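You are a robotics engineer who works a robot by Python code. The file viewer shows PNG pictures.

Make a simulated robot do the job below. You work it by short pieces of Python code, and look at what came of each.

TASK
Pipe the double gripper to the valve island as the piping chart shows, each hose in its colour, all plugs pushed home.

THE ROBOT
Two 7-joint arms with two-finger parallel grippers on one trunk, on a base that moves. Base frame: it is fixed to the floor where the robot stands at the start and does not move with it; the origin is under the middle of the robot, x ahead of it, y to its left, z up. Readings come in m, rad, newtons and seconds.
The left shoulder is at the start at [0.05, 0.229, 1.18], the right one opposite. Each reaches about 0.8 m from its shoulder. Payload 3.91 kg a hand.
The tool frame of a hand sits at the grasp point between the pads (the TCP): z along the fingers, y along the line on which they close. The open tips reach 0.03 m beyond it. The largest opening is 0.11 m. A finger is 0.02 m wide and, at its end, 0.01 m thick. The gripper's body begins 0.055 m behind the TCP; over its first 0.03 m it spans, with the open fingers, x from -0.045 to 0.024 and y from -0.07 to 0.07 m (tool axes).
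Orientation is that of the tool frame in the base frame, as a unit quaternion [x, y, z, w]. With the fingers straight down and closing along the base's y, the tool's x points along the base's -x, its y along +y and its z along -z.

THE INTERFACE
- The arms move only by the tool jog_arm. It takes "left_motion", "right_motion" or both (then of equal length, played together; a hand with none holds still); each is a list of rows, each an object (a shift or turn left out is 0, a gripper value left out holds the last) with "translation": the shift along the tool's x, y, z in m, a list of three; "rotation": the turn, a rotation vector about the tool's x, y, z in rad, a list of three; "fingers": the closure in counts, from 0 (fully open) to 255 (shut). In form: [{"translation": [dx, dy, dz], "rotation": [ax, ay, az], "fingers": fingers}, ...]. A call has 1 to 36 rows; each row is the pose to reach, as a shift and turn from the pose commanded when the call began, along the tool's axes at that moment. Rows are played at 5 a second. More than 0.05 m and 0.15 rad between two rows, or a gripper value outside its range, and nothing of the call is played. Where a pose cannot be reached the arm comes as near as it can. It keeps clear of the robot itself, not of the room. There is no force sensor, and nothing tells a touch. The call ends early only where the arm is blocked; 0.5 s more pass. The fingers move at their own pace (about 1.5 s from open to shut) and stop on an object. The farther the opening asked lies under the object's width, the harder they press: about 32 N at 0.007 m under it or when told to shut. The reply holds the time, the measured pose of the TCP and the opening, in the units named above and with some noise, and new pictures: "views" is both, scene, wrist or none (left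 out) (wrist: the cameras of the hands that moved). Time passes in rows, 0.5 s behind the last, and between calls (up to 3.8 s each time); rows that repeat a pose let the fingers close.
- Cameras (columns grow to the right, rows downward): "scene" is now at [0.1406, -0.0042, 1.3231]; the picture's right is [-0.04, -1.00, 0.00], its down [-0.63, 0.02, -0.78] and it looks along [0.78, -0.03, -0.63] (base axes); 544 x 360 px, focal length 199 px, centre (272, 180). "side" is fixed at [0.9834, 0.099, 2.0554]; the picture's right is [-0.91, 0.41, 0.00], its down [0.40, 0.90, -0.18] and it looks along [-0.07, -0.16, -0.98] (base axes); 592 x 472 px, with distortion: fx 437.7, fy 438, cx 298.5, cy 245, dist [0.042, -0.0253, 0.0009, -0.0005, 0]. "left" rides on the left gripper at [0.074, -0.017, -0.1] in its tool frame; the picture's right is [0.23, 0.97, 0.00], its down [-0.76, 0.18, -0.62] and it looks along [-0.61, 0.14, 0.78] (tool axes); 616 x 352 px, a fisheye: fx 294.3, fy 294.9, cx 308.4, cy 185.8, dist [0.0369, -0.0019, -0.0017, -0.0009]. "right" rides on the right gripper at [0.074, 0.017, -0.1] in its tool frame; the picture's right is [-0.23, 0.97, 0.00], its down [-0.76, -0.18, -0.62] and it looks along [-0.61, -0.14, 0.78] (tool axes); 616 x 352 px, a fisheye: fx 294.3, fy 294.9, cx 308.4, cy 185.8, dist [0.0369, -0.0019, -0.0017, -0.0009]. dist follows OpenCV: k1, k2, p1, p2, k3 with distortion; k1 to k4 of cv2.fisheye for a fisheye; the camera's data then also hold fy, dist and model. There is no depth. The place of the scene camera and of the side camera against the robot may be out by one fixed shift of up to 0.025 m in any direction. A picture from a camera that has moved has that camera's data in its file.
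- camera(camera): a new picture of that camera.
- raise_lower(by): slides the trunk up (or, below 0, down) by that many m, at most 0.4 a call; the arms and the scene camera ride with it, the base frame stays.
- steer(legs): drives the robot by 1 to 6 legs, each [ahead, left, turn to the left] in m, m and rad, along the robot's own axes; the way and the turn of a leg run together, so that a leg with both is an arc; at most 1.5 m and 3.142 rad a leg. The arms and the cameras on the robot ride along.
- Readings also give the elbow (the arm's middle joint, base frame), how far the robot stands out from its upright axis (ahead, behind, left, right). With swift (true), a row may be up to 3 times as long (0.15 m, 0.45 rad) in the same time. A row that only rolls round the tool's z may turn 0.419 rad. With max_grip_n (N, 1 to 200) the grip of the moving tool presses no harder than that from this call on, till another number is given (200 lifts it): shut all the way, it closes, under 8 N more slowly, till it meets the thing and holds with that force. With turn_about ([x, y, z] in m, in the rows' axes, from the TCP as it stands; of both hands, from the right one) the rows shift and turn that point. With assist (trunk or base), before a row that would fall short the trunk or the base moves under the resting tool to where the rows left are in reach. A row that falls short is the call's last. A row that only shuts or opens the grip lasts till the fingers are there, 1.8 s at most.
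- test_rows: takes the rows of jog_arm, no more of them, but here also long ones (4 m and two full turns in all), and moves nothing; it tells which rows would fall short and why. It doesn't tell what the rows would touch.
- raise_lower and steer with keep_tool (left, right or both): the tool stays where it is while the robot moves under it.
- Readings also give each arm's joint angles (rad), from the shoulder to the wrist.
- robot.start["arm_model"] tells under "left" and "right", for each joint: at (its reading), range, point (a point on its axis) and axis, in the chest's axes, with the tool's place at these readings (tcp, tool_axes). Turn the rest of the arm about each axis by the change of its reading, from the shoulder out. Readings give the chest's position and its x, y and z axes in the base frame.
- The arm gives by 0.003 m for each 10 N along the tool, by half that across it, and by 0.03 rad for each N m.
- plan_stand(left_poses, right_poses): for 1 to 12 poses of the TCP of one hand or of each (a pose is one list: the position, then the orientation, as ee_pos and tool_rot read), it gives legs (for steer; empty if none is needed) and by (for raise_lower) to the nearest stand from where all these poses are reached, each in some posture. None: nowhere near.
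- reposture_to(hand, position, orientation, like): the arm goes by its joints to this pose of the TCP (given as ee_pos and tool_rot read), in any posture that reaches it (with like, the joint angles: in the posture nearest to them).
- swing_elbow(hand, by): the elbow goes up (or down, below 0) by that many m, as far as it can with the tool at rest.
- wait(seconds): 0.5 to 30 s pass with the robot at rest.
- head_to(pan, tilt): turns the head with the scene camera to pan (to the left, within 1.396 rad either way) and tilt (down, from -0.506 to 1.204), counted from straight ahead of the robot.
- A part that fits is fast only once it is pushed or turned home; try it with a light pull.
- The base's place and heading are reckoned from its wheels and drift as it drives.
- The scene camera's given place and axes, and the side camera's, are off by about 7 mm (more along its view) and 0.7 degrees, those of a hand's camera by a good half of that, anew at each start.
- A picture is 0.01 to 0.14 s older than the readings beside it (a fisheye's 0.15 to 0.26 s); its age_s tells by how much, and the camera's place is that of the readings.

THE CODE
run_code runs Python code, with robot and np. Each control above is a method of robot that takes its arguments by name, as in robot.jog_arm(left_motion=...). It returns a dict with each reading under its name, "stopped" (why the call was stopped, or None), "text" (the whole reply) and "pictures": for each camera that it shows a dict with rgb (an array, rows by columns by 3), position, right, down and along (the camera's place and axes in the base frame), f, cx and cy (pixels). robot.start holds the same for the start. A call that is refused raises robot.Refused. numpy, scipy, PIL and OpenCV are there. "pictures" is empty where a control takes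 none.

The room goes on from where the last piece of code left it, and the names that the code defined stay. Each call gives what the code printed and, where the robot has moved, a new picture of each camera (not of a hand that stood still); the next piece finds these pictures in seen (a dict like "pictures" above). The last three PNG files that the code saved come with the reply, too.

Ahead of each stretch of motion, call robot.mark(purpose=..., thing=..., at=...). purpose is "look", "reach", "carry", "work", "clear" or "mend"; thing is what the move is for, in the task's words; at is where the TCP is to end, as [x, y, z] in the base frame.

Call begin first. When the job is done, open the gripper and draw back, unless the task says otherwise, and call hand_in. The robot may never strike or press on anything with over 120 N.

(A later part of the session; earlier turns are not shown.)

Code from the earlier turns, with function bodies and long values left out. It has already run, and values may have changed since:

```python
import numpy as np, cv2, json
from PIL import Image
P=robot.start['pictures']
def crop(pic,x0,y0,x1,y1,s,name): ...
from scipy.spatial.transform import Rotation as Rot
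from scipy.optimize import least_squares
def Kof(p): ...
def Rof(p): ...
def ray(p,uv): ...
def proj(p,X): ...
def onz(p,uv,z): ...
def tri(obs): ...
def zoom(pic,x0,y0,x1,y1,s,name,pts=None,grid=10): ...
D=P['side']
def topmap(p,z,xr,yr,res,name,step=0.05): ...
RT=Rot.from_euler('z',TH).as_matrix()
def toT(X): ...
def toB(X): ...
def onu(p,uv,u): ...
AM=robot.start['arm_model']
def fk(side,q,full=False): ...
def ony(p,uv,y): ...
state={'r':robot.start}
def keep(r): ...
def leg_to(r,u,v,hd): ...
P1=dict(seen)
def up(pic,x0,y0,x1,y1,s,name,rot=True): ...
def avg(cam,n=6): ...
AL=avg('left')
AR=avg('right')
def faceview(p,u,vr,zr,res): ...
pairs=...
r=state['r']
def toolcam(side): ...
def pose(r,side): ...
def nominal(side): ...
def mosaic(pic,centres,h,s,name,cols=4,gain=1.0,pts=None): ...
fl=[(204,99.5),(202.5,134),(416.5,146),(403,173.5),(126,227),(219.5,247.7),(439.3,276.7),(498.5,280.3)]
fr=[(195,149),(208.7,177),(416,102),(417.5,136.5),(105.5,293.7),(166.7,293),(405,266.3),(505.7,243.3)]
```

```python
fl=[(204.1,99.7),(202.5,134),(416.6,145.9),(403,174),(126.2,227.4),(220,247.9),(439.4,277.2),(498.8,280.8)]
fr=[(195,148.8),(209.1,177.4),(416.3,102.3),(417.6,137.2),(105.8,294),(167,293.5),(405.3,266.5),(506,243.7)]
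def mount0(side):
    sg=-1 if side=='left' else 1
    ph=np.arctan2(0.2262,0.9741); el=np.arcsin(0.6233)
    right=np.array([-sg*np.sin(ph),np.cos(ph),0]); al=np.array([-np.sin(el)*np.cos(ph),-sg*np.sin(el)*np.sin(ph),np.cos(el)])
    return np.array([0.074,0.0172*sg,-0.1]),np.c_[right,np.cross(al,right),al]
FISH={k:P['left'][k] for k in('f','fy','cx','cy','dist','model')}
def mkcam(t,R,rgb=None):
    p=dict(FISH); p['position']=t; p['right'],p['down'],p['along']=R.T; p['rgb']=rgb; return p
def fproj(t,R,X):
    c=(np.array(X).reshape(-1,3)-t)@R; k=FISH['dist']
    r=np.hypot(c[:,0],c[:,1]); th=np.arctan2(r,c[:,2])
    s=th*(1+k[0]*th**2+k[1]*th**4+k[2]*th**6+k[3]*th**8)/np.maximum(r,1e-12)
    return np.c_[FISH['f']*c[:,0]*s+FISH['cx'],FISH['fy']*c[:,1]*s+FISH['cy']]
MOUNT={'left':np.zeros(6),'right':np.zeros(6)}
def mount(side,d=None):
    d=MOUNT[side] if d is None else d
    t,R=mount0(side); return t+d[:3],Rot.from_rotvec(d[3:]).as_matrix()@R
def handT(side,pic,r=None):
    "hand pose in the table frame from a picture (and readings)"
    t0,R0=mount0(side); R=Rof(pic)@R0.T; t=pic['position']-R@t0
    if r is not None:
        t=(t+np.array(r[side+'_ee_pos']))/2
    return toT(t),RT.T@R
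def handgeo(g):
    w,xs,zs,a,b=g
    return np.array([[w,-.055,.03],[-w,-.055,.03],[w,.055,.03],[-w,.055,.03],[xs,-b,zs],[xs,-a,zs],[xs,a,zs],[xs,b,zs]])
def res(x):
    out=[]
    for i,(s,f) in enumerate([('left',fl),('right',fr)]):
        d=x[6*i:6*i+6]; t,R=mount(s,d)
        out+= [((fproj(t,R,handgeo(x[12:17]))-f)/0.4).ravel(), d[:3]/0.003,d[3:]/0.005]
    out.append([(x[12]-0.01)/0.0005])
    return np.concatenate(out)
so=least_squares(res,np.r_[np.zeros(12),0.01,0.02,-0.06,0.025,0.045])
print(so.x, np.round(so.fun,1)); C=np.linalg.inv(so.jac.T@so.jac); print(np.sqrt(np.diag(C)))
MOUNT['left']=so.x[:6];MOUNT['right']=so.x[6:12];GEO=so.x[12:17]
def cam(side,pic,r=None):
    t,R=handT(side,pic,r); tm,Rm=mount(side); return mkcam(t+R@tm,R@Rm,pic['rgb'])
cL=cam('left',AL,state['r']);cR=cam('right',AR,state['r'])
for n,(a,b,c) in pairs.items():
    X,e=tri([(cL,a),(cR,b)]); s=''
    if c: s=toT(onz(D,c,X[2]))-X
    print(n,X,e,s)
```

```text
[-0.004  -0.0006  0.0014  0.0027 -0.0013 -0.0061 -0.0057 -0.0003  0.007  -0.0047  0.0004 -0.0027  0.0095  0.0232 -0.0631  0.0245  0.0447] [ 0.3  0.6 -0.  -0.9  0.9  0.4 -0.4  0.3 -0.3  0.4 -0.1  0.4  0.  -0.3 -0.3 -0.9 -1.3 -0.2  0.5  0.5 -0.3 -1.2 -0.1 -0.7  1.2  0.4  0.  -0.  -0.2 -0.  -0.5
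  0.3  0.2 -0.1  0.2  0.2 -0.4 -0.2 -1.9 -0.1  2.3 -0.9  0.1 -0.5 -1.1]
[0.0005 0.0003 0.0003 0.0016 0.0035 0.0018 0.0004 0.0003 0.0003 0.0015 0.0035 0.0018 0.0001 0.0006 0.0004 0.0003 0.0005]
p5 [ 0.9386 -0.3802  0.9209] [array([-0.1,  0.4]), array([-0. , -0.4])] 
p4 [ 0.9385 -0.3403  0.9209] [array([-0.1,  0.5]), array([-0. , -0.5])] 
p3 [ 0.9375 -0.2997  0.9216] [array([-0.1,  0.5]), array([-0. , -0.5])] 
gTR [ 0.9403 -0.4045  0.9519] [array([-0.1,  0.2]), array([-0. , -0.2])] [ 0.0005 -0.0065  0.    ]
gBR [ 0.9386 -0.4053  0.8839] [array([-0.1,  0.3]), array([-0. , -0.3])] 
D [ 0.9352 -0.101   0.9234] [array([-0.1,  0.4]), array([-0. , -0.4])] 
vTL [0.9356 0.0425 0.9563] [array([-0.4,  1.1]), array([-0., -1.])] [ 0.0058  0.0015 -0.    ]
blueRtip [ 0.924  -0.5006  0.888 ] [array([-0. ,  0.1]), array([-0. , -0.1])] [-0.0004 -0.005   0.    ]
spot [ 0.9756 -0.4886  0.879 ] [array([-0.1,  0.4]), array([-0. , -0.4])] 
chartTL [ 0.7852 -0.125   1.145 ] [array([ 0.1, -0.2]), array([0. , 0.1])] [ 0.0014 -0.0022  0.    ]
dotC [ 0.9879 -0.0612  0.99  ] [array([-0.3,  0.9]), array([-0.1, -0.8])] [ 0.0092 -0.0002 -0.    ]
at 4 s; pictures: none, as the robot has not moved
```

```python
from scipy.spatial.transform import Slerp
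from scipy.interpolate import PchipInterpolator
ZT=0.880
def Rtool(psi,th=6,roll=0):
    "psi: where the plug's tip points (deg, table frame); th: fingers lean towards the tip; roll about plug axis"
    R0=np.array([[-1,0,0],[0,1,0],[0,0,-1.]])
    return Rot.from_euler('z',psi,degrees=True).as_matrix()@Rot.from_euler('x',roll,degrees=True).as_matrix()@Rot.from_euler('y',-th,degrees=True).as_matrix()@R0
GP=np.array([0,0,0.0255])   # grasp point of a plug's axis in the tool frame
def tcp_for(g,R): return np.array(g)-R@GP
def chestT(r=None):
    r=r or state['r']; x,y,h=r['robot x, y, heading']
    return toT(r['chest position']),RT.T@Rot.from_euler('z',h).as_matrix()
def ik(side,t,R,q0,ch,elbow_z=None,iters=60):
    c,Rc=ch; tl=Rc.T@(t-c); Rl=Rc.T@R; q=np.array(q0,float); rg=np.array(AM[side]['range'])
    for it in range(iters):
        p,Rm,pts,axs=fk(side,q,True)
        e=np.r_[tl-p,0.3*Rot.from_matrix(Rl@Rm.T).as_rotvec()]
        J=np.vstack([np.cross(axs,p-pts).T,0.3*axs.T])
        dq=J.T@np.linalg.solve(J@J.T+1e-4*np.eye(6),e)
        if elbow_z is not None:
            N=np.eye(7)-np.linalg.pinv(J)@J
            Je=np.zeros(7); Je[:3]=np.cross(axs[:3],pts[3]-pts[:3])[:,2]
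            g=N@Je; dq+=g*np.clip((elbow_z-c[2]-pts[3][2])/(g@g+2e-4),-2,2)*0.5
        dq*=min(1,0.3/(np.abs(dq).max()+1e-9))
        q=np.clip(q+dq,rg[:,0],rg[:,1])
        if np.abs(dq).max()<1e-4: break
    return q,np.linalg.norm(e)
def boxpts(lo,hi,n=0.008):
    ax=[np.linspace(a,b,max(2,int(np.ceil((b-a)/n))+1)) for a,b in zip(lo,hi)]
    G=np.stack(np.meshgrid(*ax,indexing='ij'),-1).reshape(-1,3)
    m=np.any(np.isclose(G,lo)|np.isclose(G,hi),1); return G[m]
def quadpts(a,b,c,d,n=0.01):
    a,b,c,d=map(np.array,(a,b,c,d)); s=np.linspace(0,1,int(np.linalg.norm(b-a)/n)+2)[:,None,None]; t=np.linspace(0,1,int(np.linalg.norm(d-a)/n)+2)[None,:,None]
    return ((1-s)*((1-t)*a+t*d)+s*((1-t)*b+t*c)).reshape(-1,3)
print('chart',[toT(onz(D,uv,z)) for uv,z in [((384,288),1.145),((284.5,150),1.145),((412,264.5),.885),((334,158),.885),((353,305),.885),((276,196.5),.885),((339,280),.885),((294,215),.885)]])
print('jaws',[toT(onz(D,uv,1.095)) for uv in [(230,256),(199,271),(269,355),(285,323),(208,290),(241,330)]])
from scipy.spatial import cKDTree
def build_obs(off=np.zeros(3)):
    global OBS
    ch=np.vstack([quadpts((0.785,-0.125,1.147),(0.748,-0.483,1.147),(0.595,-0.467,0.885),(0.632,-0.109,0.885)),
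      quadpts((0.826,-0.135,.886),(0.79,-0.495,.886),(0.595,-0.467,0.886),(0.632,-0.109,0.886)),
      quadpts((0.815,-0.205,.886),(0.63,-0.185,.886),(0.745,-0.197,1.09),(0.746,-0.197,1.09)),
      quadpts((0.792,-0.425,.886),(0.607,-0.405,.886),(0.722,-0.417,1.09),(0.723,-0.417,1.09))])
    va=np.vstack([boxpts((0.937,-0.166,ZT),(1.06,0.043,0.954)),boxpts((0.942,-0.16,0.954),(1.01,0.037,0.99)),boxpts((1.01,-0.16,0.954),(1.055,0.037,1.003))])
    gr=np.vstack([boxpts((0.938,-0.405,ZT),(0.99,-0.198,0.954)),boxpts((0.995,-0.40,ZT),(1.10,-0.20,1.06)),boxpts((0.985,-0.42,1.03),(1.10,-0.18,1.11))])
    wall=quadpts((1.185,-0.9,ZT),(1.185,0.4,ZT),(1.185,0.4,1.5),(1.185,-0.9,1.5),0.015)
    OBS={k:cKDTree(v+off) for k,v in dict(chart=ch,valve=va,gripper=gr,wall=wall).items()}
build_obs()
def handpts(side,op):
    tm,Rm=mount(side); h=op/2
    camb=boxpts((-0.015,-0.015,-0.032),(0.015,0.015,0.004))@Rm.T+tm
    return dict(body=np.vstack([boxpts((-0.024,-max(0.057,h+0.015),-0.095),(0.024,max(0.057,h+0.015),-0.055)),boxpts((-0.045,-0.016,-0.09),(-0.024,0.016,-0.055))]),cam=camb,
       fing=np.vstack([boxpts((-0.01,h,-0.055),(0.01,h+0.012,0.03),0.005),boxpts((-0.01,-h-0.012,-0.055),(0.01,-h,0.03),0.005)]))
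def clearance(side,t,R,q,ch,op=0.03):
    out={}; c,Rc=ch
    hp={k:(v@R.T+t,0) for k,v in handpts(side,op).items()}
    _,_,pts,axs=fk(side,q,True); pts=pts@Rc.T+c; s=np.linspace(0,1,20)[:,None]
    w=t-R[:,2]*0.19
    hp['wrist']=(t-R[:,2]*np.linspace(0.11,0.19,6)[:,None],0.045); hp['j6']=(w[None],0.058)
    hp['fore']=(pts[3]*(1-s)+w*s,0.045); hp['upper']=(pts[1]*(1-s)+pts[3]*s,0.055)
    for k,(X,rad) in hp.items():
        for o,tr in OBS.items(): out[k+'-'+o]=tr.query(X)[0].min()-rad
    return out,pts[3]
def worst(cl,n=3): return ', '.join('%s %.3f'%(k,v) for k,v in sorted(cl.items(),key=lambda kv:kv[1])[:n])
c0,Rc0=chestT()
for du in (0,0.065,0.085):
    ch=(c0+[du,0,0],Rc0); print('du',du)
    for side,g,psi in [('right',(0.895,-0.221,0.921),0),('right',(0.895,-0.38,0.921),0),('right',(0.924,-0.477,0.887),-90),('left',(0.895,-0.14,0.921),0),('left',(0.885,-0.1,0.887),90),('left',(0.56,-0.055,0.887),90),('right',(0.56,-0.69,0.887),-90)]:
        R=Rtool(psi);t=tcp_for(g,R)
        for ez in (None,1.4):
            q,e=ik(side,t,R,state['r'][side+'_joint angles'],ch,ez,200); cl,el=clearance(side,t,R,q,ch)
            print(' ',side,g,'%.4f'%e,np.round(q,2),np.round(el,2),worst(cl,2))
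```

```text
chart [array([ 0.7865, -0.1272,  1.145 ]), array([ 0.7474, -0.4925,  1.145 ]), array([ 0.6339, -0.1084,  0.885 ]), array([ 0.593 , -0.4716,  0.885 ]), array([ 0.8266, -0.1311,  0.885 ]), array([ 0.7895, -0.492 ,  0.885 ]), array([ 0.8107, -0.2047,  0.885 ]), array([ 0.7859, -0.4193,  0.885 ])]
jaws [array([ 0.9877, -0.3983,  1.095 ]), array([ 1.0603, -0.4167,  1.095 ]), array([ 1.0584, -0.1787,  1.095 ]), array([ 0.9895, -0.2075,  1.095 ]), array([ 1.0712, -0.3711,  1.095 ]), array([ 1.0707, -0.2578,  1.095 ])]
du 0
  right (0.895, -0.221, 0.921) 0.0000 [ 1.23  0.02 -1.47  0.94 -1.98  1.39 -2.2 ] [ 0.68 -0.45  1.18] fore-chart -0.032, cam-chart 0.019
  right (0.895, -0.221, 0.921) 0.0379 [ 1.73 -0.25 -2.57  0.94 -0.69  0.83 -2.34] [ 0.68 -0.38  1.31] fore-chart 0.016, cam-chart 0.019
  right (0.895, -0.38, 0.921) 0.0000 [ 1.18  0.46 -1.39  1.28 -1.98  1.4  -2.32] [ 0.65 -0.58  1.17] fore-chart -0.032, fing-gripper 0.033
  right (0.895, -0.38, 0.921) 0.0613 [ 1.85  0.13 -2.57  1.29 -0.85  0.67 -2.44] [ 0.69 -0.49  1.35] fing-gripper 0.033, fore-chart 0.036
  right (0.924, -0.477, 0.887) 0.0000 [ 1.16  0.43 -1.37  0.91 -1.97  1.42 -1.07] [ 0.66 -0.57  1.17] fore-chart 0.002, j6-gripper 0.012
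  right (0.924, -0.477, 0.887) 0.0347 [ 1.64  0.22 -2.57  0.91 -0.83  0.91 -1.16] [ 0.69 -0.52  1.28] j6-gripper 0.012, wrist-gripper 0.025
  left (0.895, -0.14, 0.921) 0.0000 [ 1.31  0.32 -1.61  1.19  1.3  -1.3   0.9 ] [0.67 0.07 1.2 ] fore-chart 0.009, body-valve 0.019
  left (0.895, -0.14, 0.921) 0.0544 [ 1.82 -0.01 -2.57  1.19  2.36 -0.7   0.71] [ 0.69 -0.02  1.34] fore-chart 0.014, body-valve 0.019
  left (0.885, -0.1, 0.887) 0.0000 [ 1.27  0.3  -1.64  1.06  1.32 -1.37  2.38] [0.67 0.07 1.19] body-valve 0.002, wrist-valve 0.020
  left (0.885, -0.1, 0.887) 0.0460 [ 1.7   0.02 -2.57  1.07  2.31 -0.85  2.24] [ 0.69 -0.01  1.3 ] body-valve 0.002, fore-chart 0.012
  left (0.56, -0.055, 0.887) 0.0000 [ 0.61  0.87 -1.39  2.39  0.73 -1.71  3.  ] [0.51 0.22 1.11] body-chart 0.059, fing-chart 0.063
  left (0.56, -0.055, 0.887) 0.0997 [ 1.31  0.78 -2.12  2.39  0.89 -1.35  3.  ] [0.6  0.2  1.21] body-chart 0.059, fing-chart 0.063
  right (0.56, -0.69, 0.887) 0.0000 [ 0.92  1.75 -1.71  2.17 -2.09  0.94 -0.93] [ 0.36 -0.78  1.3 ] cam-chart 0.123, j6-chart 0.179
  right (0.56, -0.69, 0.887) 0.0000 [-0.84  2.3  -0.49  2.17 -2.52  0.27  0.03] [ 0.55 -0.7   1.4 ] cam-chart 0.123, j6-chart 0.179
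du 0.065
  right (0.895, -0.221, 0.921) 0.0000 [ 1.2   0.15 -1.51  1.31 -2.02  1.44 -1.95] [ 0.74 -0.49  1.17] upper-chart -0.032, fore-chart -0.026
  right (0.895, -0.221, 0.921) 0.0608 [ 1.91 -0.27 -2.57  1.32 -0.73  0.62 -2.14] [ 0.74 -0.37  1.36] cam-chart 0.019, fing-gripper 0.033
  right (0.895, -0.38, 0.921) 0.0000 [ 1.13  0.6  -1.42  1.61 -2.02  1.43 -2.13] [ 0.7  -0.62  1.17] fore-chart -0.004, fing-gripper 0.033
  right (0.895, -0.38, 0.921) 0.0865 [ 1.97  0.16 -2.57  1.62 -1.06  0.53 -2.15] [ 0.74 -0.5   1.38] fing-gripper 0.033, body-gripper 0.052
  right (0.924, -0.477, 0.887) 0.0000 [ 1.11  0.63 -1.4   1.33 -1.99  1.45 -0.85] [ 0.69 -0.63  1.17] j6-gripper 0.012, wrist-gripper 0.025
  right (0.924, -0.477, 0.887) 0.0637 [ 1.8   0.32 -2.57  1.34 -1.03  0.75 -0.9 ] [ 0.75 -0.55  1.33] j6-gripper 0.012, wrist-gripper 0.025
  left (0.895, -0.14, 0.921) 0.0000 [ 1.3   0.45 -1.65  1.53  1.24 -1.32  1.12] [0.72 0.11 1.2 ] body-valve 0.019, fore-chart 0.023
  left (0.895, -0.14, 0.921) 0.0791 [ 1.96  0.   -2.57  1.54  2.21 -0.53  0.97] [ 0.74 -0.02  1.38] body-valve 0.019, fore-chart 0.027
  left (0.885, -0.1, 0.887) 0.0000 [ 1.26  0.45 -1.68  1.43  1.26 -1.39  2.6 ] [0.72 0.11 1.19] body-valve 0.002, wrist-valve 0.020
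  left (0.885, -0.1, 0.887) 0.0729 [ 1.84  0.05 -2.57  1.45  2.18 -0.68  2.49] [ 0.75 -0.    1.35] body-valve 0.002, wrist-valve 0.020
  left (0.56, -0.055, 0.887) 0.0078 [ 0.29  0.87 -1.29  2.51  0.49 -1.82  3.  ] [0.51 0.22 1.08] body-chart 0.059, fing-chart 0.063
  left (0.56, -0.055, 0.887) 0.0551 [ 0.62  0.9  -1.63  2.51  0.59 -1.71  3.  ] [0.56 0.22 1.11] body-chart 0.059, fing-chart 0.063
  right (0.56, -0.69, 0.887) 0.0000 [ 0.94  1.91 -1.88  2.29 -2.24  0.83 -0.89] [ 0.38 -0.77  1.32] cam-chart 0.123, j6-chart 0.179
  right (0.56, -0.69, 0.887) 0.0023 [-0.7   2.17 -0.72  2.29 -2.86  0.37  0.19] [ 0.57 -0.73  1.4 ] cam-chart 0.123, j6-chart 0.179
du 0.085
  right (0.895, -0.221, 0.921) 0.0000 [ 1.19  0.18 -1.52  1.41 -2.03  1.46 -1.89] [ 0.76 -0.5   1.17] upper-chart -0.028, fore-chart -0.020
  right (0.895, -0.221, 0.921) 0.0659 [ 1.95 -0.29 -2.57  1.42 -0.74  0.56 -2.08] [ 0.75 -0.37  1.37] cam-chart 0.019, fing-gripper 0.033
  right (0.895, -0.38, 0.921) 0.0000 [ 1.12  0.63 -1.43  1.69 -2.04  1.44 -2.07] [ 0.71 -0.63  1.17] fore-chart 0.004, fing-gripper 0.033
  right (0.895, -0.38, 0.921) 0.0895 [ 2.    0.17 -2.57  1.71 -1.16  0.5  -2.04] [ 0.76 -0.5   1.39] fing-gripper 0.033, body-gripper 0.052
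  right (0.924, -0.477, 0.887) 0.0000 [ 1.09  0.68 -1.41  1.44 -1.99  1.45 -0.79] [ 0.7  -0.64  1.17] j6-gripper 0.012, wrist-gripper 0.025
  right (0.924, -0.477, 0.887) 0.0715 [ 1.83  0.34 -2.57  1.45 -1.1   0.72 -0.81] [ 0.76 -0.56  1.34] j6-gripper 0.012, wrist-gripper 0.025
  left (0.895, -0.14, 0.921) 0.0000 [ 1.3   0.48 -1.66  1.62  1.22 -1.33  1.18] [0.74 0.12 1.2 ] body-valve 0.019, fore-chart 0.026
  left (0.895, -0.14, 0.921) 0.0857 [ 1.99 -0.01 -2.57  1.64  2.15 -0.49  1.07] [ 0.76 -0.02  1.39] body-valve 0.019, cam-chart 0.030
  left (0.885, -0.1, 0.887) 0.0000 [ 1.25  0.49 -1.69  1.53  1.24 -1.39  2.66] [0.73 0.12 1.19] body-valve 0.002, wrist-valve 0.020
  left (0.885, -0.1, 0.887) 0.0804 [ 1.87  0.05 -2.57  1.54  2.13 -0.64  2.57] [ 0.77 -0.    1.36] body-valve 0.002, wrist-valve 0.020
  left (0.56, -0.055, 0.887) 0.0227 [ 0.2   0.88 -1.29  2.51  0.4  -1.84  3.  ] [0.51 0.22 1.07] body-chart 0.059, fing-chart 0.063
  left (0.56, -0.055, 0.887) 0.0435 [ 0.45  0.9  -1.53  2.51  0.48 -1.77  3.  ] [0.55 0.22 1.09] body-chart 0.059, fing-chart 0.063
  right (0.56, -0.69, 0.887) 0.0000 [ 0.95  1.96 -1.95  2.31 -2.29  0.8  -0.89] [ 0.39 -0.76  1.33] cam-chart 0.123, j6-chart 0.179
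  right (0.56, -0.69, 0.887) 0.0035 [-0.57  2.1  -0.85  2.31 -2.86  0.41  0.1 ] [ 0.57 -0.74  1.39] cam-chart 0.123, j6-chart 0.179
at 4 s; pictures: none, as the robot has not moved
```

```python
def swivel(side,sh,el,w):
    a=(w-sh)/np.linalg.norm(w-sh); upv=np.array([0,0,1.])-a*a[2]; upv/=np.linalg.norm(upv)
    out=np.cross(upv,a)*(1 if side=='left' else -1); e=el-sh
    return np.arctan2(e@out,e@upv)
def iks(side,t,R,q0,ch,sw):
    c,Rc=ch; tl=Rc.T@(t-c); Rl=Rc.T@R; rg=np.array(AM[side]['range'])
    def f(q):
        p,Rm,pts,axs=fk(side,q,True)
        d=swivel(side,pts[1],pts[3],pts[5])-np.radians(sw); d=(d+np.pi)%(2*np.pi)-np.pi
        return np.r_[tl-p,0.3*Rot.from_matrix(Rl@Rm.T).as_rotvec(),0.02*d]
    so=least_squares(f,np.clip(q0,rg[:,0]+1e-3,rg[:,1]-1e-3),bounds=(rg[:,0],rg[:,1]))
    return so.x,np.linalg.norm(so.fun[:6])
def cur_sw(side,r=None):
    r=r or state['r']; _,_,pts,_=fk(side,r[side+'_joint angles'],True); return np.degrees(swivel(side,pts[1],pts[3],pts[5]))
print(cur_sw('left'),cur_sw('right'))
for du,dv in ((0.06,0),(0.06,0.04)):
    ch=(c0+[du,dv,0],Rc0); print('du',du,dv)
    for side,g,psi in [('right',(0.895,-0.221,0.921),0),('right',(0.895,-0.38,0.921),0),('right',(0.924,-0.477,0.887),-90),('left',(0.895,-0.14,0.921),0)]:
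        R=Rtool(psi);t=tcp_for(g,R); q=state['r'][side+'_joint angles']
        for sw in (90,75,60,45,30):
            q,e=iks(side,t,R,q,ch,sw); cl,el=clearance(side,t,R,q,ch)
            print(' ',side,g,sw,'%.4f'%e,np.round(q,2),np.round(el,2),'fore %.3f upper %.3f'%(cl['fore-chart'],cl['upper-chart']))
```

```text
97.32183159751676 105.43670377505389
du 0.06 0
  right (0.895, -0.221, 0.921) 90 0.0000 [ 1.34  0.14 -1.71  1.29 -1.85  1.31 -1.92] [ 0.75 -0.49  1.21] fore 0.003 upper 0.004
  right (0.895, -0.221, 0.921) 75 0.0000 [ 1.49  0.1  -1.94  1.29 -1.65  1.15 -1.89] [ 0.76 -0.47  1.25] fore 0.023 upper 0.045
  right (0.895, -0.221, 0.921) 60 0.0000 [ 1.63  0.03 -2.16  1.29 -1.44  0.99 -1.89] [ 0.76 -0.45  1.29] fore 0.032 upper 0.084
  right (0.895, -0.221, 0.921) 45 0.0000 [ 1.75 -0.07 -2.37  1.29 -1.2   0.84 -1.94] [ 0.75 -0.43  1.32] fore 0.035 upper 0.116
  right (0.895, -0.221, 0.921) 30 0.0000 [ 1.84 -0.19 -2.57  1.29 -0.92  0.7  -2.05] [ 0.74 -0.39  1.34] fore 0.035 upper 0.141
  right (0.895, -0.38, 0.921) 90 0.0000 [ 1.3   0.6  -1.64  1.58 -1.9   1.3  -2.09] [ 0.71 -0.62  1.21] fore 0.006 upper 0.099
  right (0.895, -0.38, 0.921) 75 0.0000 [ 1.51  0.55 -1.95  1.58 -1.73  1.12 -2.04] [ 0.72 -0.61  1.25] fore 0.025 upper 0.112
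  right (0.895, -0.38, 0.921) 60 0.0000 [ 1.69  0.46 -2.22  1.58 -1.56  0.93 -2.02] [ 0.73 -0.59  1.3 ] fore 0.041 upper 0.128
  right (0.895, -0.38, 0.921) 45 0.0000 [ 1.83  0.34 -2.47  1.58 -1.36  0.74 -2.05] [ 0.74 -0.55  1.34] fore 0.048 upper 0.146
  right (0.895, -0.38, 0.921) 30 0.0001 [ 1.89  0.27 -2.57  1.58 -1.25  0.66 -2.08] [ 0.74 -0.53  1.36] fore 0.050 upper 0.154
  right (0.924, -0.477, 0.887) 90 0.0000 [ 1.22  0.63 -1.58  1.3  -1.88  1.36 -0.83] [ 0.7  -0.63  1.19] fore 0.040 upper 0.105
  right (0.924, -0.477, 0.887) 75 0.0000 [ 1.41  0.6  -1.9   1.3  -1.68  1.2  -0.8 ] [ 0.71 -0.62  1.23] fore 0.045 upper 0.110
  right (0.924, -0.477, 0.887) 60 0.0000 [ 1.57  0.53 -2.19  1.3  -1.47  1.04 -0.79] [ 0.72 -0.61  1.27] fore 0.052 upper 0.116
  right (0.924, -0.477, 0.887) 45 0.0000 [ 1.7   0.42 -2.46  1.3  -1.24  0.89 -0.84] [ 0.74 -0.58  1.3 ] fore 0.059 upper 0.123
  right (0.924, -0.477, 0.887) 30 0.0001 [ 1.74  0.37 -2.57  1.3  -1.14  0.83 -0.87] [ 0.74 -0.57  1.31] fore 0.062 upper 0.126
  left (0.895, -0.14, 0.921) 90 0.0000 [ 1.32  0.44 -1.67  1.5   1.26 -1.3   1.11] [0.72 0.11 1.21] fore 0.022 upper 0.195
  left (0.895, -0.14, 0.921) 75 0.0000 [ 1.51  0.4  -1.94  1.5   1.43 -1.13  1.15] [0.73 0.1  1.25] fore 0.024 upper 0.197
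  left (0.895, -0.14, 0.921) 60 0.0000 [ 1.67  0.32 -2.2   1.5   1.62 -0.94  1.16] [0.74 0.08 1.3 ] fore 0.026 upper 0.199
  left (0.895, -0.14, 0.921) 45 0.0000 [ 1.81  0.2  -2.42  1.5   1.83 -0.77  1.13] [0.74 0.04 1.34] fore 0.026 upper 0.200
  left (0.895, -0.14, 0.921) 30 0.0000 [ 1.88  0.1  -2.57  1.5   2.   -0.65  1.06] [0.74 0.02 1.36] fore 0.026 upper 0.200
du 0.06 0.04
  right (0.895, -0.221, 0.921) 90 0.0000 [ 1.34  0.26 -1.7   1.39 -1.87  1.31 -1.94] [ 0.74 -0.48  1.21] fore 0.001 upper 0.004
  right (0.895, -0.221, 0.921) 75 0.0000 [ 1.5   0.22 -1.94  1.39 -1.68  1.14 -1.9 ] [ 0.75 -0.47  1.25] fore 0.023 upper 0.048
  right (0.895, -0.221, 0.921) 60 0.0000 [ 1.65  0.14 -2.17  1.39 -1.48  0.97 -1.9 ] [ 0.76 -0.45  1.29] fore 0.033 upper 0.089
  right (0.895, -0.221, 0.921) 45 0.0000 [ 1.77  0.03 -2.39  1.39 -1.25  0.81 -1.94] [ 0.75 -0.42  1.33] fore 0.036 upper 0.123
  right (0.895, -0.221, 0.921) 30 0.0000 [ 1.86 -0.08 -2.57  1.39 -1.    0.67 -2.04] [ 0.75 -0.39  1.35] fore 0.037 upper 0.147
  right (0.895, -0.38, 0.921) 90 0.0000 [ 1.27  0.7  -1.61  1.61 -1.9   1.29 -2.16] [ 0.69 -0.61  1.2 ] fore -0.004 upper 0.094
  right (0.895, -0.38, 0.921) 75 0.0000 [ 1.51  0.66 -1.94  1.61 -1.74  1.11 -2.11] [ 0.7  -0.6   1.26] fore 0.019 upper 0.108
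  right (0.895, -0.38, 0.921) 60 0.0000 [ 1.7   0.57 -2.24  1.61 -1.57  0.92 -2.09] [ 0.72 -0.58  1.3 ] fore 0.036 upper 0.126
  right (0.895, -0.38, 0.921) 45 0.0000 [ 1.85  0.43 -2.5   1.61 -1.38  0.73 -2.12] [ 0.73 -0.54  1.34] fore 0.046 upper 0.146
  right (0.895, -0.38, 0.921) 30 0.0001 [ 1.89  0.39 -2.57  1.61 -1.31  0.67 -2.14] [ 0.73 -0.53  1.35] fore 0.047 upper 0.152
  right (0.924, -0.477, 0.887) 90 0.0000 [ 1.19  0.7  -1.54  1.3  -1.88  1.36 -0.91] [ 0.68 -0.61  1.19] fore 0.026 upper 0.093
  right (0.924, -0.477, 0.887) 75 0.0000 [ 1.4   0.68 -1.88  1.3  -1.69  1.2  -0.88] [ 0.7  -0.6   1.23] fore 0.034 upper 0.099
  right (0.924, -0.477, 0.887) 60 0.0000 [ 1.57  0.61 -2.19  1.3  -1.48  1.04 -0.88] [ 0.71 -0.59  1.27] fore 0.042 upper 0.108
  right (0.924, -0.477, 0.887) 45 0.0000 [ 1.7   0.51 -2.48  1.3  -1.25  0.88 -0.92] [ 0.73 -0.56  1.3 ] fore 0.052 upper 0.117
  right (0.924, -0.477, 0.887) 30 0.0001 [ 1.74  0.46 -2.57  1.3  -1.16  0.83 -0.94] [ 0.73 -0.55  1.31] fore 0.055 upper 0.120
  left (0.895, -0.14, 0.921) 90 0.0000 [ 1.33  0.33 -1.69  1.44  1.27 -1.31  1.16] [0.73 0.12 1.21] fore 0.025 upper 0.199
  left (0.895, -0.14, 0.921) 75 0.0000 [ 1.5   0.29 -1.94  1.44  1.45 -1.14  1.2 ] [0.74 0.1  1.25] fore 0.026 upper 0.201
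  left (0.895, -0.14, 0.921) 60 0.0000 [ 1.66  0.21 -2.18  1.44  1.64 -0.96  1.2 ] [0.75 0.08 1.29] fore 0.027 upper 0.202
  left (0.895, -0.14, 0.921) 45 0.0000 [ 1.79  0.09 -2.4   1.44  1.87 -0.79  1.16] [0.75 0.05 1.33] fore 0.027 upper 0.202
  left (0.895, -0.14, 0.921) 30 0.0000 [ 1.87 -0.01 -2.57  1.44  2.09 -0.66  1.07] [0.74 0.02 1.35] fore 0.027 upper 0.201
at 4 s; pictures: none, as the robot has not moved
```

```python
robot.mark(purpose='reach',thing='hoses on the table',at=[float(x) for x in toB([0.768,-0.42,1.243])])
r=keep(robot.steer(legs=[[0.06,0.0,0.0]])); print(r['text']); print(chestT()[0])
```

```text
t: 5.9
left_ee_pos: [0.7912, 0.2136, 1.2348]
left_tool_rot: [-0.151, 0.989, 0.0, 0.0]
left_opening: 0.1099
left_joint angles: [1.772, 0.843, -1.356, 1.824, 1.803, -1.887, 1.033]
left_elbow: [0.5679, 0.3915, 1.3287]
right_ee_pos: [0.8572, -0.1861, 1.2429]
right_tool_rot: [-0.149, 0.989, 0.0, 0.0]
right_opening: 0.11
right_joint angles: [1.623, 0.806, -1.096, 2.018, -1.297, 2.011, -1.861]
right_elbow: [0.8403, -0.4541, 1.2986]
trunk travel left (down, up): [-0.499, 0.004]
robot x, y, heading: [0.4501, -0.1151, 0.296]
stands out: [0.474, 0.295, 0.514, 0.509]
chest position: [0.4471, -0.1152, 1.278]
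chest axes: [[0.9552, 0.2959, 0.0005], [-0.2959, 0.9552, 0.0], [-0.0005, -0.0002, 1.0]]
head pan, tilt: [-0.038, 0.682]
[ 0.396  -0.2374  1.278 ]
at 6 s; pictures: scene, right, left, side
```

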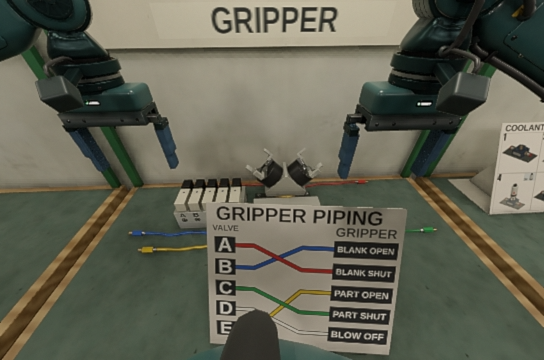

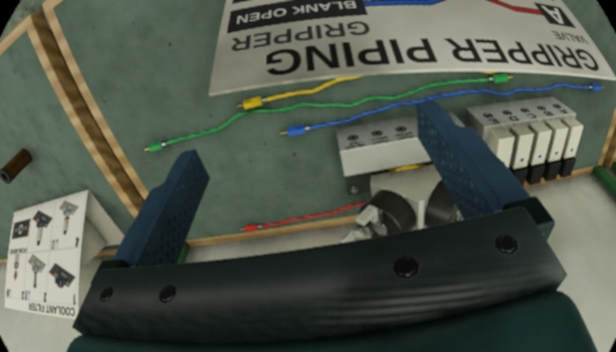

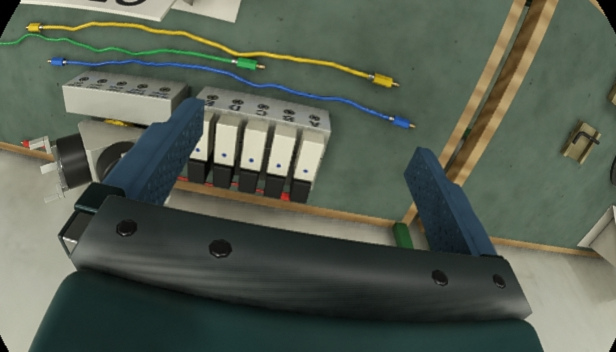

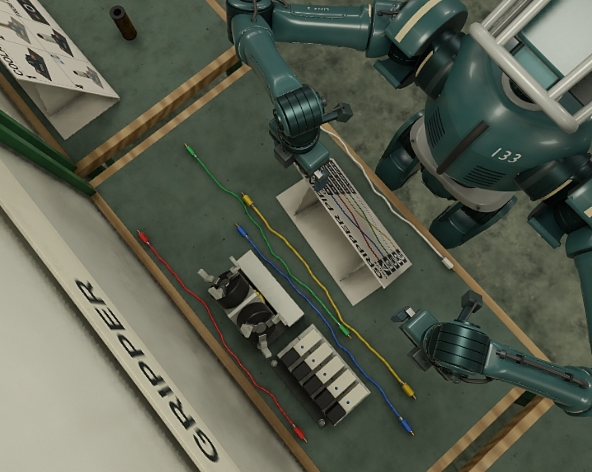

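```python
VIEWS=[]
def look(side,n=4,store=True):
    a=avg(side,n); c=cam(side,a,state['r']); c['side']=side; c['hand']=handT(side,a,state['r']); c['t']=state['r']['t']; c['raw']=a
    if store: VIEWS.append(c)
    return c
def tv(c,z,ur,vr,res,step=0.02,pts=None,name=None,base=False):
    us=np.arange(ur[1],ur[0],-res); vs=np.arange(vr[1],vr[0],-res)
    U,V=np.meshgrid(us,vs,indexing='ij'); X=np.c_[U.ravel(),V.ravel(),np.full(U.size,z)]
    if base: X=toB(X)
    uv=proj(c,X).reshape(len(us),len(vs),2).astype(np.float32)
    im=cv2.remap(c['rgb'],uv[...,0],uv[...,1],cv2.INTER_CUBIC)
    for x in np.arange(np.ceil(ur[0]/step)*step,ur[1],step):
        k=int(round((ur[1]-x)/res)); cv2.line(im,(0,k),(8,k),(255,255,0),1); cv2.putText(im,'%.2f'%x,(10,k+4),0,0.36,(255,255,0),1)
    for y in np.arange(np.ceil(vr[0]/step)*step,vr[1],step):
        k=int(round((vr[1]-y)/res)); cv2.line(im,(k,0),(k,8),(255,255,0),1); cv2.putText(im,'%.2f'%y,(k-16,20),0,0.36,(255,255,0),1)
    if pts is not None:
        for q in pts: cv2.drawMarker(im,(int(round((vr[1]-q[1])/res)),int(round((ur[1]-q[0])/res))),(255,0,255),cv2.MARKER_CROSS,9,1)
    if name: Image.fromarray(im).save(name)
    return im
def fv(c,u,vr,zr,res,pts=None,step=0.02):
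    vs=np.arange(vr[1],vr[0],-res); zs=np.arange(zr[1],zr[0],-res)
    Z,V=np.meshgrid(zs,vs,indexing='ij')
    uv=proj(c,np.c_[np.full(Z.size,u),V.ravel(),Z.ravel()]).reshape(len(zs),len(vs),2).astype(np.float32)
    im=cv2.remap(c['rgb'],uv[...,0],uv[...,1],cv2.INTER_CUBIC)
    for x in np.arange(np.ceil(zr[0]/step)*step,zr[1],step):
        k=int(round((zr[1]-x)/res)); cv2.line(im,(0,k),(8,k),(255,255,0),1); cv2.putText(im,'%.2f'%x,(10,k+4),0,0.36,(255,255,0),1)
    for y in np.arange(np.ceil(vr[0]/step)*step,vr[1],step):
        k=int(round((vr[1]-y)/res)); cv2.line(im,(k,0),(k,8),(255,255,0),1); cv2.putText(im,'%.2f'%y,(k-16,20),0,0.36,(255,255,0),1)
    if pts is not None:
        for q in pts: cv2.drawMarker(im,(int(round((vr[1]-q[1])/res)),int(round((zr[1]-q[2])/res))),(255,0,255),cv2.MARKER_CROSS,9,1)
    return im
def save(im,name): Image.fromarray(np.ascontiguousarray(im)).save(name)
cL2=look('left');cR2=look('right')
print(cL2['hand'][0],cR2['hand'][0])
save(np.vstack([tv(cL2,0.887,(0.8,1.0),(-0.8,0.24),0.0007,0.04),tv(cR2,0.887,(0.8,1.18),(-0.8,0.24),0.0007,0.04)]),'a.png')
save(np.vstack([fv(cL2,0.938,(-0.44,0.06),(0.87,0.98),0.00035),fv(cR2,0.938,(-0.44,0.06),(0.87,0.98),0.00035)]),'b.png')
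```

```text
[ 0.8198 -0.0203  1.2352] [ 0.7687 -0.4218  1.2433]
at 6 s; pictures: a.png, b.png
```

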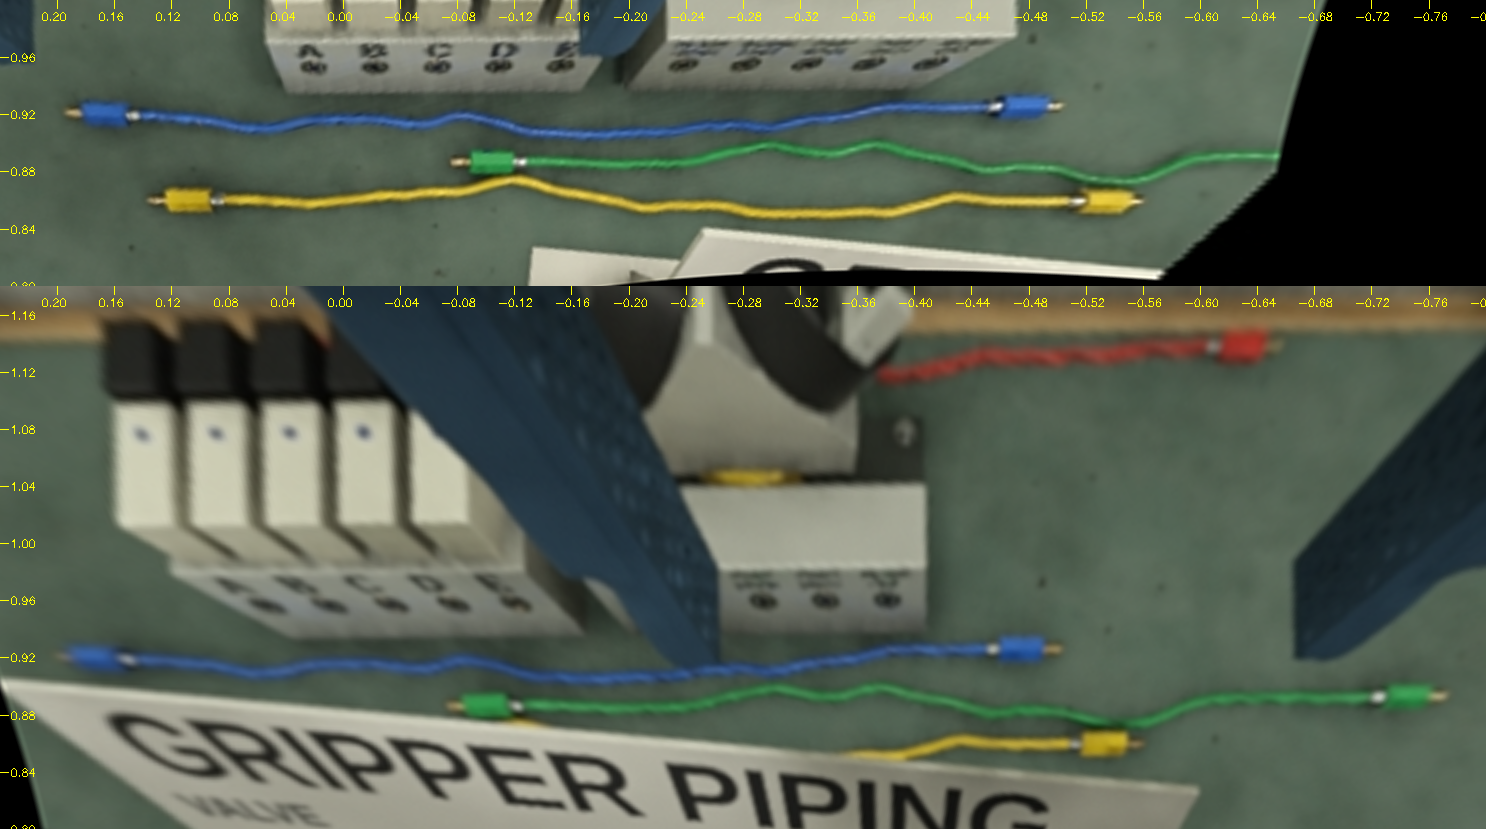

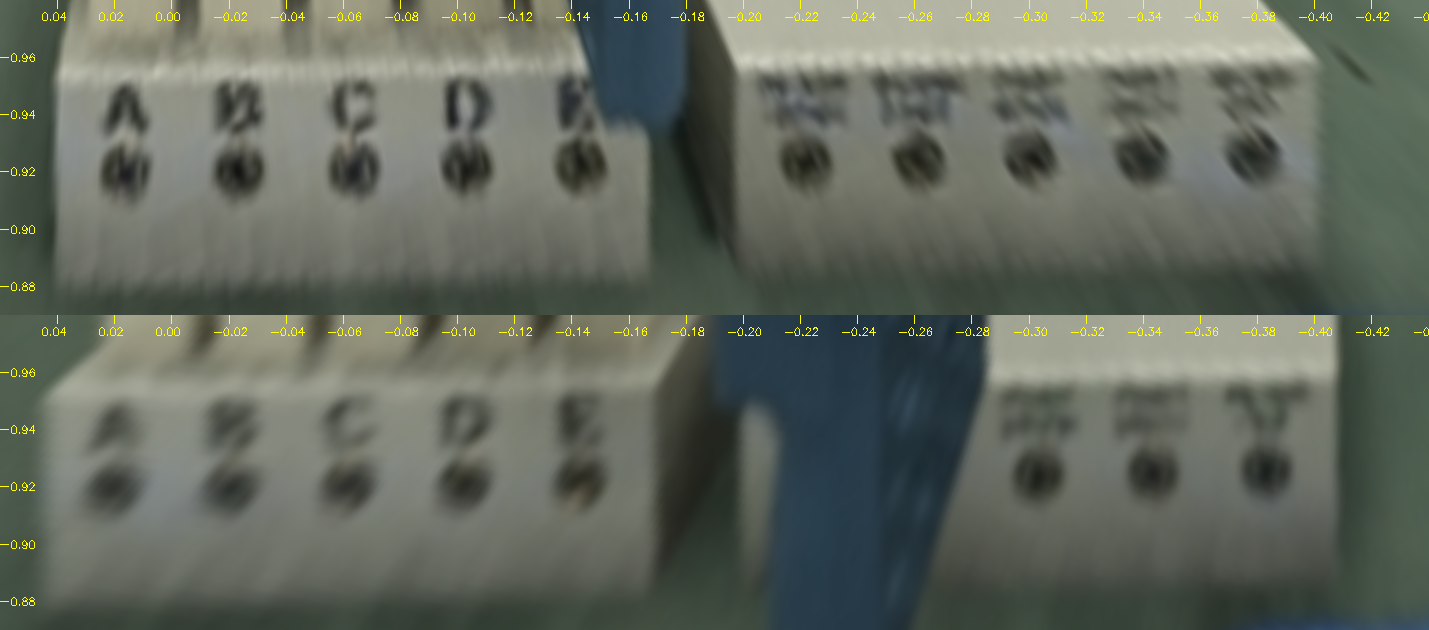

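```python
from scipy.interpolate import CubicSpline
def p6(t,R):
    R0=np.array([[-1,0,0],[0,1,0],[0,0,-1.]])
    psi,roll,mth=Rot.from_matrix(R@R0.T).as_euler('ZXY',degrees=True)
    return np.r_[t+R@GP,psi,-mth,roll]
def tR(p):
    R=Rtool(p[3],p[4],p[5]); return tcp_for(p[:3],R),R
CMD={'left':p6(*cL2['hand']),'right':p6(*cR2['hand'])}
FING={'left':0,'right':0}
def cnt(op): return float(np.clip(round(255*(1-op/0.11)),0,255))
def path(side,wps,v=0.035,w=0.125,n=None,ease=2.5,start=None):
    W=np.array([CMD[side] if start is None else start]+[list(x)+[0]*(6-len(x)) for x in wps],float)
    def cost(a,b):
        ta,Ra=tR(a);tb,Rb=tR(b)
        return max(np.linalg.norm(tb-ta)/v,Rot.from_matrix(Ra.T@Rb).magnitude()/w,1e-3)
    s=np.r_[0,np.cumsum([cost(a,b) for a,b in zip(W[:-1],W[1:])])]
    f=PchipInterpolator(s,W) if len(W)>2 else (lambda x:W[0]+np.outer(np.atleast_1d(x)/s[-1],W[1]-W[0]))
    ss=np.linspace(0,s[-1],300); Q=f(ss); c=np.r_[0,np.cumsum([cost(a,b) for a,b in zip(Q[:-1],Q[1:])])]
    N=n or max(2,int(np.ceil(c[-1]+min(ease,np.sqrt(c[-1]*ease)))))
    k=np.arange(N)+0.5; vel=np.minimum(1,np.minimum(k,N-k)/ease); tt=np.cumsum(vel)/vel.sum()
    Pp=f(np.interp(tt*c[-1],c,ss)); Pp[-1]=W[-1]
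    return Pp
def rows_of(side,Pp,fing=None):
    t0,R0=tR(CMD[side]); rows=[]
    for i,p in enumerate(Pp):
        t,R=tR(p); row={'translation':[float(x) for x in R0.T@(t-t0)],'rotation':[float(x) for x in Rot.from_matrix(R0.T@R).as_rotvec()]}
        if fing is not None:
            fi=fing if np.isscalar(fing) else fing[min(i,len(fing)-1)]
            if fi is not None: row['fingers']=int(fi)
        rows.append(row)
    return rows
def check(side,Pp,sw=None,op=0.03,step=1,verbose=True):
    ch=chestT(); q=state['r'][side+'_joint angles']; sw=cur_sw(side) if sw is None else sw; best={}; emax=0
    for p in list(Pp[::step])+[Pp[-1]]:
        t,R=tR(p); q,e=iks(side,t,R,q,ch,sw); emax=max(emax,e); cl,el=clearance(side,t,R,q,ch,op)
        for k,v_ in cl.items(): best[k]=min(best.get(k,9),v_)
    if verbose: print(side,'rows',len(Pp),'sw %.0f ikerr %.4f'%(sw,emax),worst(best,4),'q',np.round(q,2))
    return best
def go(left=None,right=None,fl=None,fr=None,views='none',**kw):
    a={}; n=max(len(x) for x in(left,right) if x is not None)
    for side,Pp,f in(('left',left,fl),('right',right,fr)):
        if Pp is not None:
            Pp=np.array(list(Pp)+[Pp[-1]]*(n-len(Pp))); a[side+'_motion']=rows_of(side,Pp,f)
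    r=keep(robot.jog_arm(views=views,**a,**kw))
    for side,Pp in(('left',left),('right',right)):
        if Pp is None: continue
        CMD[side]=np.array(Pp[-1]); t,R=pose(r,side); m=p6(toT(t),RT.T@R)
        print(side,'t',r['t'],'cmd',np.round(CMD[side],4),'err mm/deg',np.round((m-CMD[side])*[1e3,1e3,1e3,1,1,1],1),'open',r[side+'_opening'],'sw %.0f'%cur_sw(side),'elb',np.round(toT(r[side+'_elbow']),3))
    if r['stopped']: print('STOPPED',r['stopped'],r['text'])
    print('chest z',r['chest position'][2])
    return r
def mark(purpose,thing,p): robot.mark(purpose=purpose,thing=thing,at=[round(float(x),4) for x in toB(tR(list(p)+[0]*(6-len(p)))[0])])
print(CMD)
Pp=path('left',[(0.85,0.09,1.05,65,5),(0.860,0.107,0.94,90,6)])
check('left',Pp,step=2);check('left',Pp,sw=130,step=2)
print(robot.test_rows(left_motion=rows_of('left',Pp))['text'])
mark('reach','yellow hose, valve-end plug',Pp[-1])
r=go(left=Pp,fl=cnt(0.034))
print(r['left_joint angles'])
```

```text
{'left': array([ 0.8198, -0.0203,  1.2097,  0.7723,  0.0042,  0.0102]), 'right': array([ 0.7687, -0.4218,  1.2178,  0.73  ,  0.0057,  0.0408])}
left rows 15 sw 97 ikerr 0.0000 body-valve 0.053, cam-valve 0.071, fing-valve 0.072, wrist-valve 0.085 q [ 1.04  0.99 -1.23  1.65  1.19 -1.54  2.19]
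left rows 15 sw 130 ikerr 0.0007 body-valve 0.053, cam-valve 0.071, fing-valve 0.072, wrist-valve 0.085 q [ 0.57  0.71 -0.47  1.65  0.77 -1.89  1.96]
every row is in reach
left t 9.2 cmd [ 0.86   0.107  0.94  90.     6.     0.   ] err mm/deg [ 1.2  0.5  0.2  0.2 -0.1  0.1] open 0.0345 sw 85 elb [0.618 0.244 1.236]
chest z 1.2849
[1.306, 0.995, -1.621, 1.623, 1.325, -1.37, 2.236]
at 9 s; pictures: scene, left, side
```

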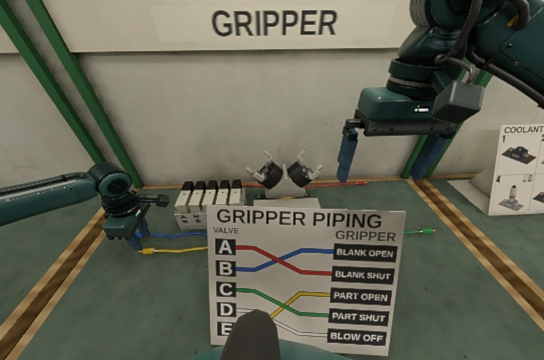

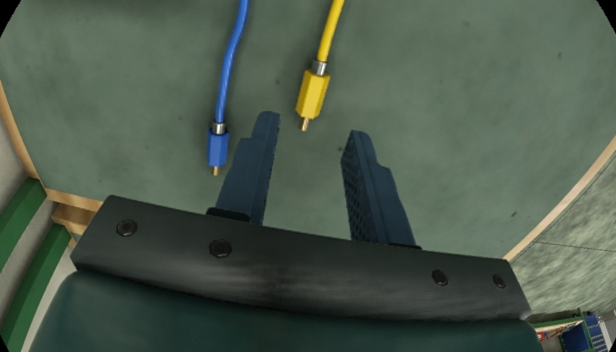

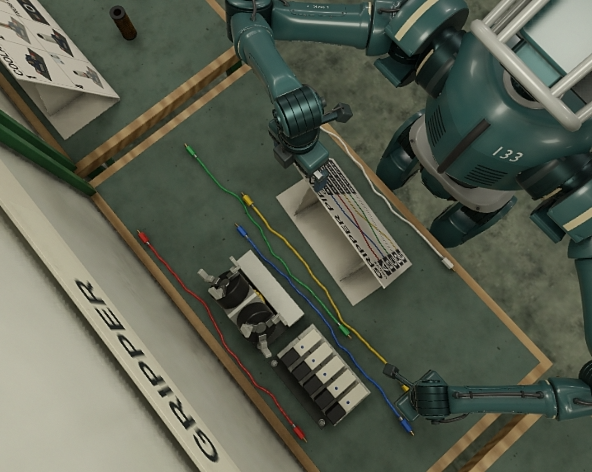

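```python
cL3=look('left')
print(p6(*cL3['hand']))
zoom(cL3,190,40,380,190,7,'a.png')
save(np.hstack([tv(cL3,0.887,(0.82,0.95),(0.06,0.21),0.0002,0.01),tv(cL2,0.887,(0.82,0.95),(0.06,0.21),0.0002,0.01)]),'b.png')
```

```text
[ 0.8615  0.1069  0.9407 90.2449  5.7698  0.1256]
at 9 s; pictures: a.png, b.png
```

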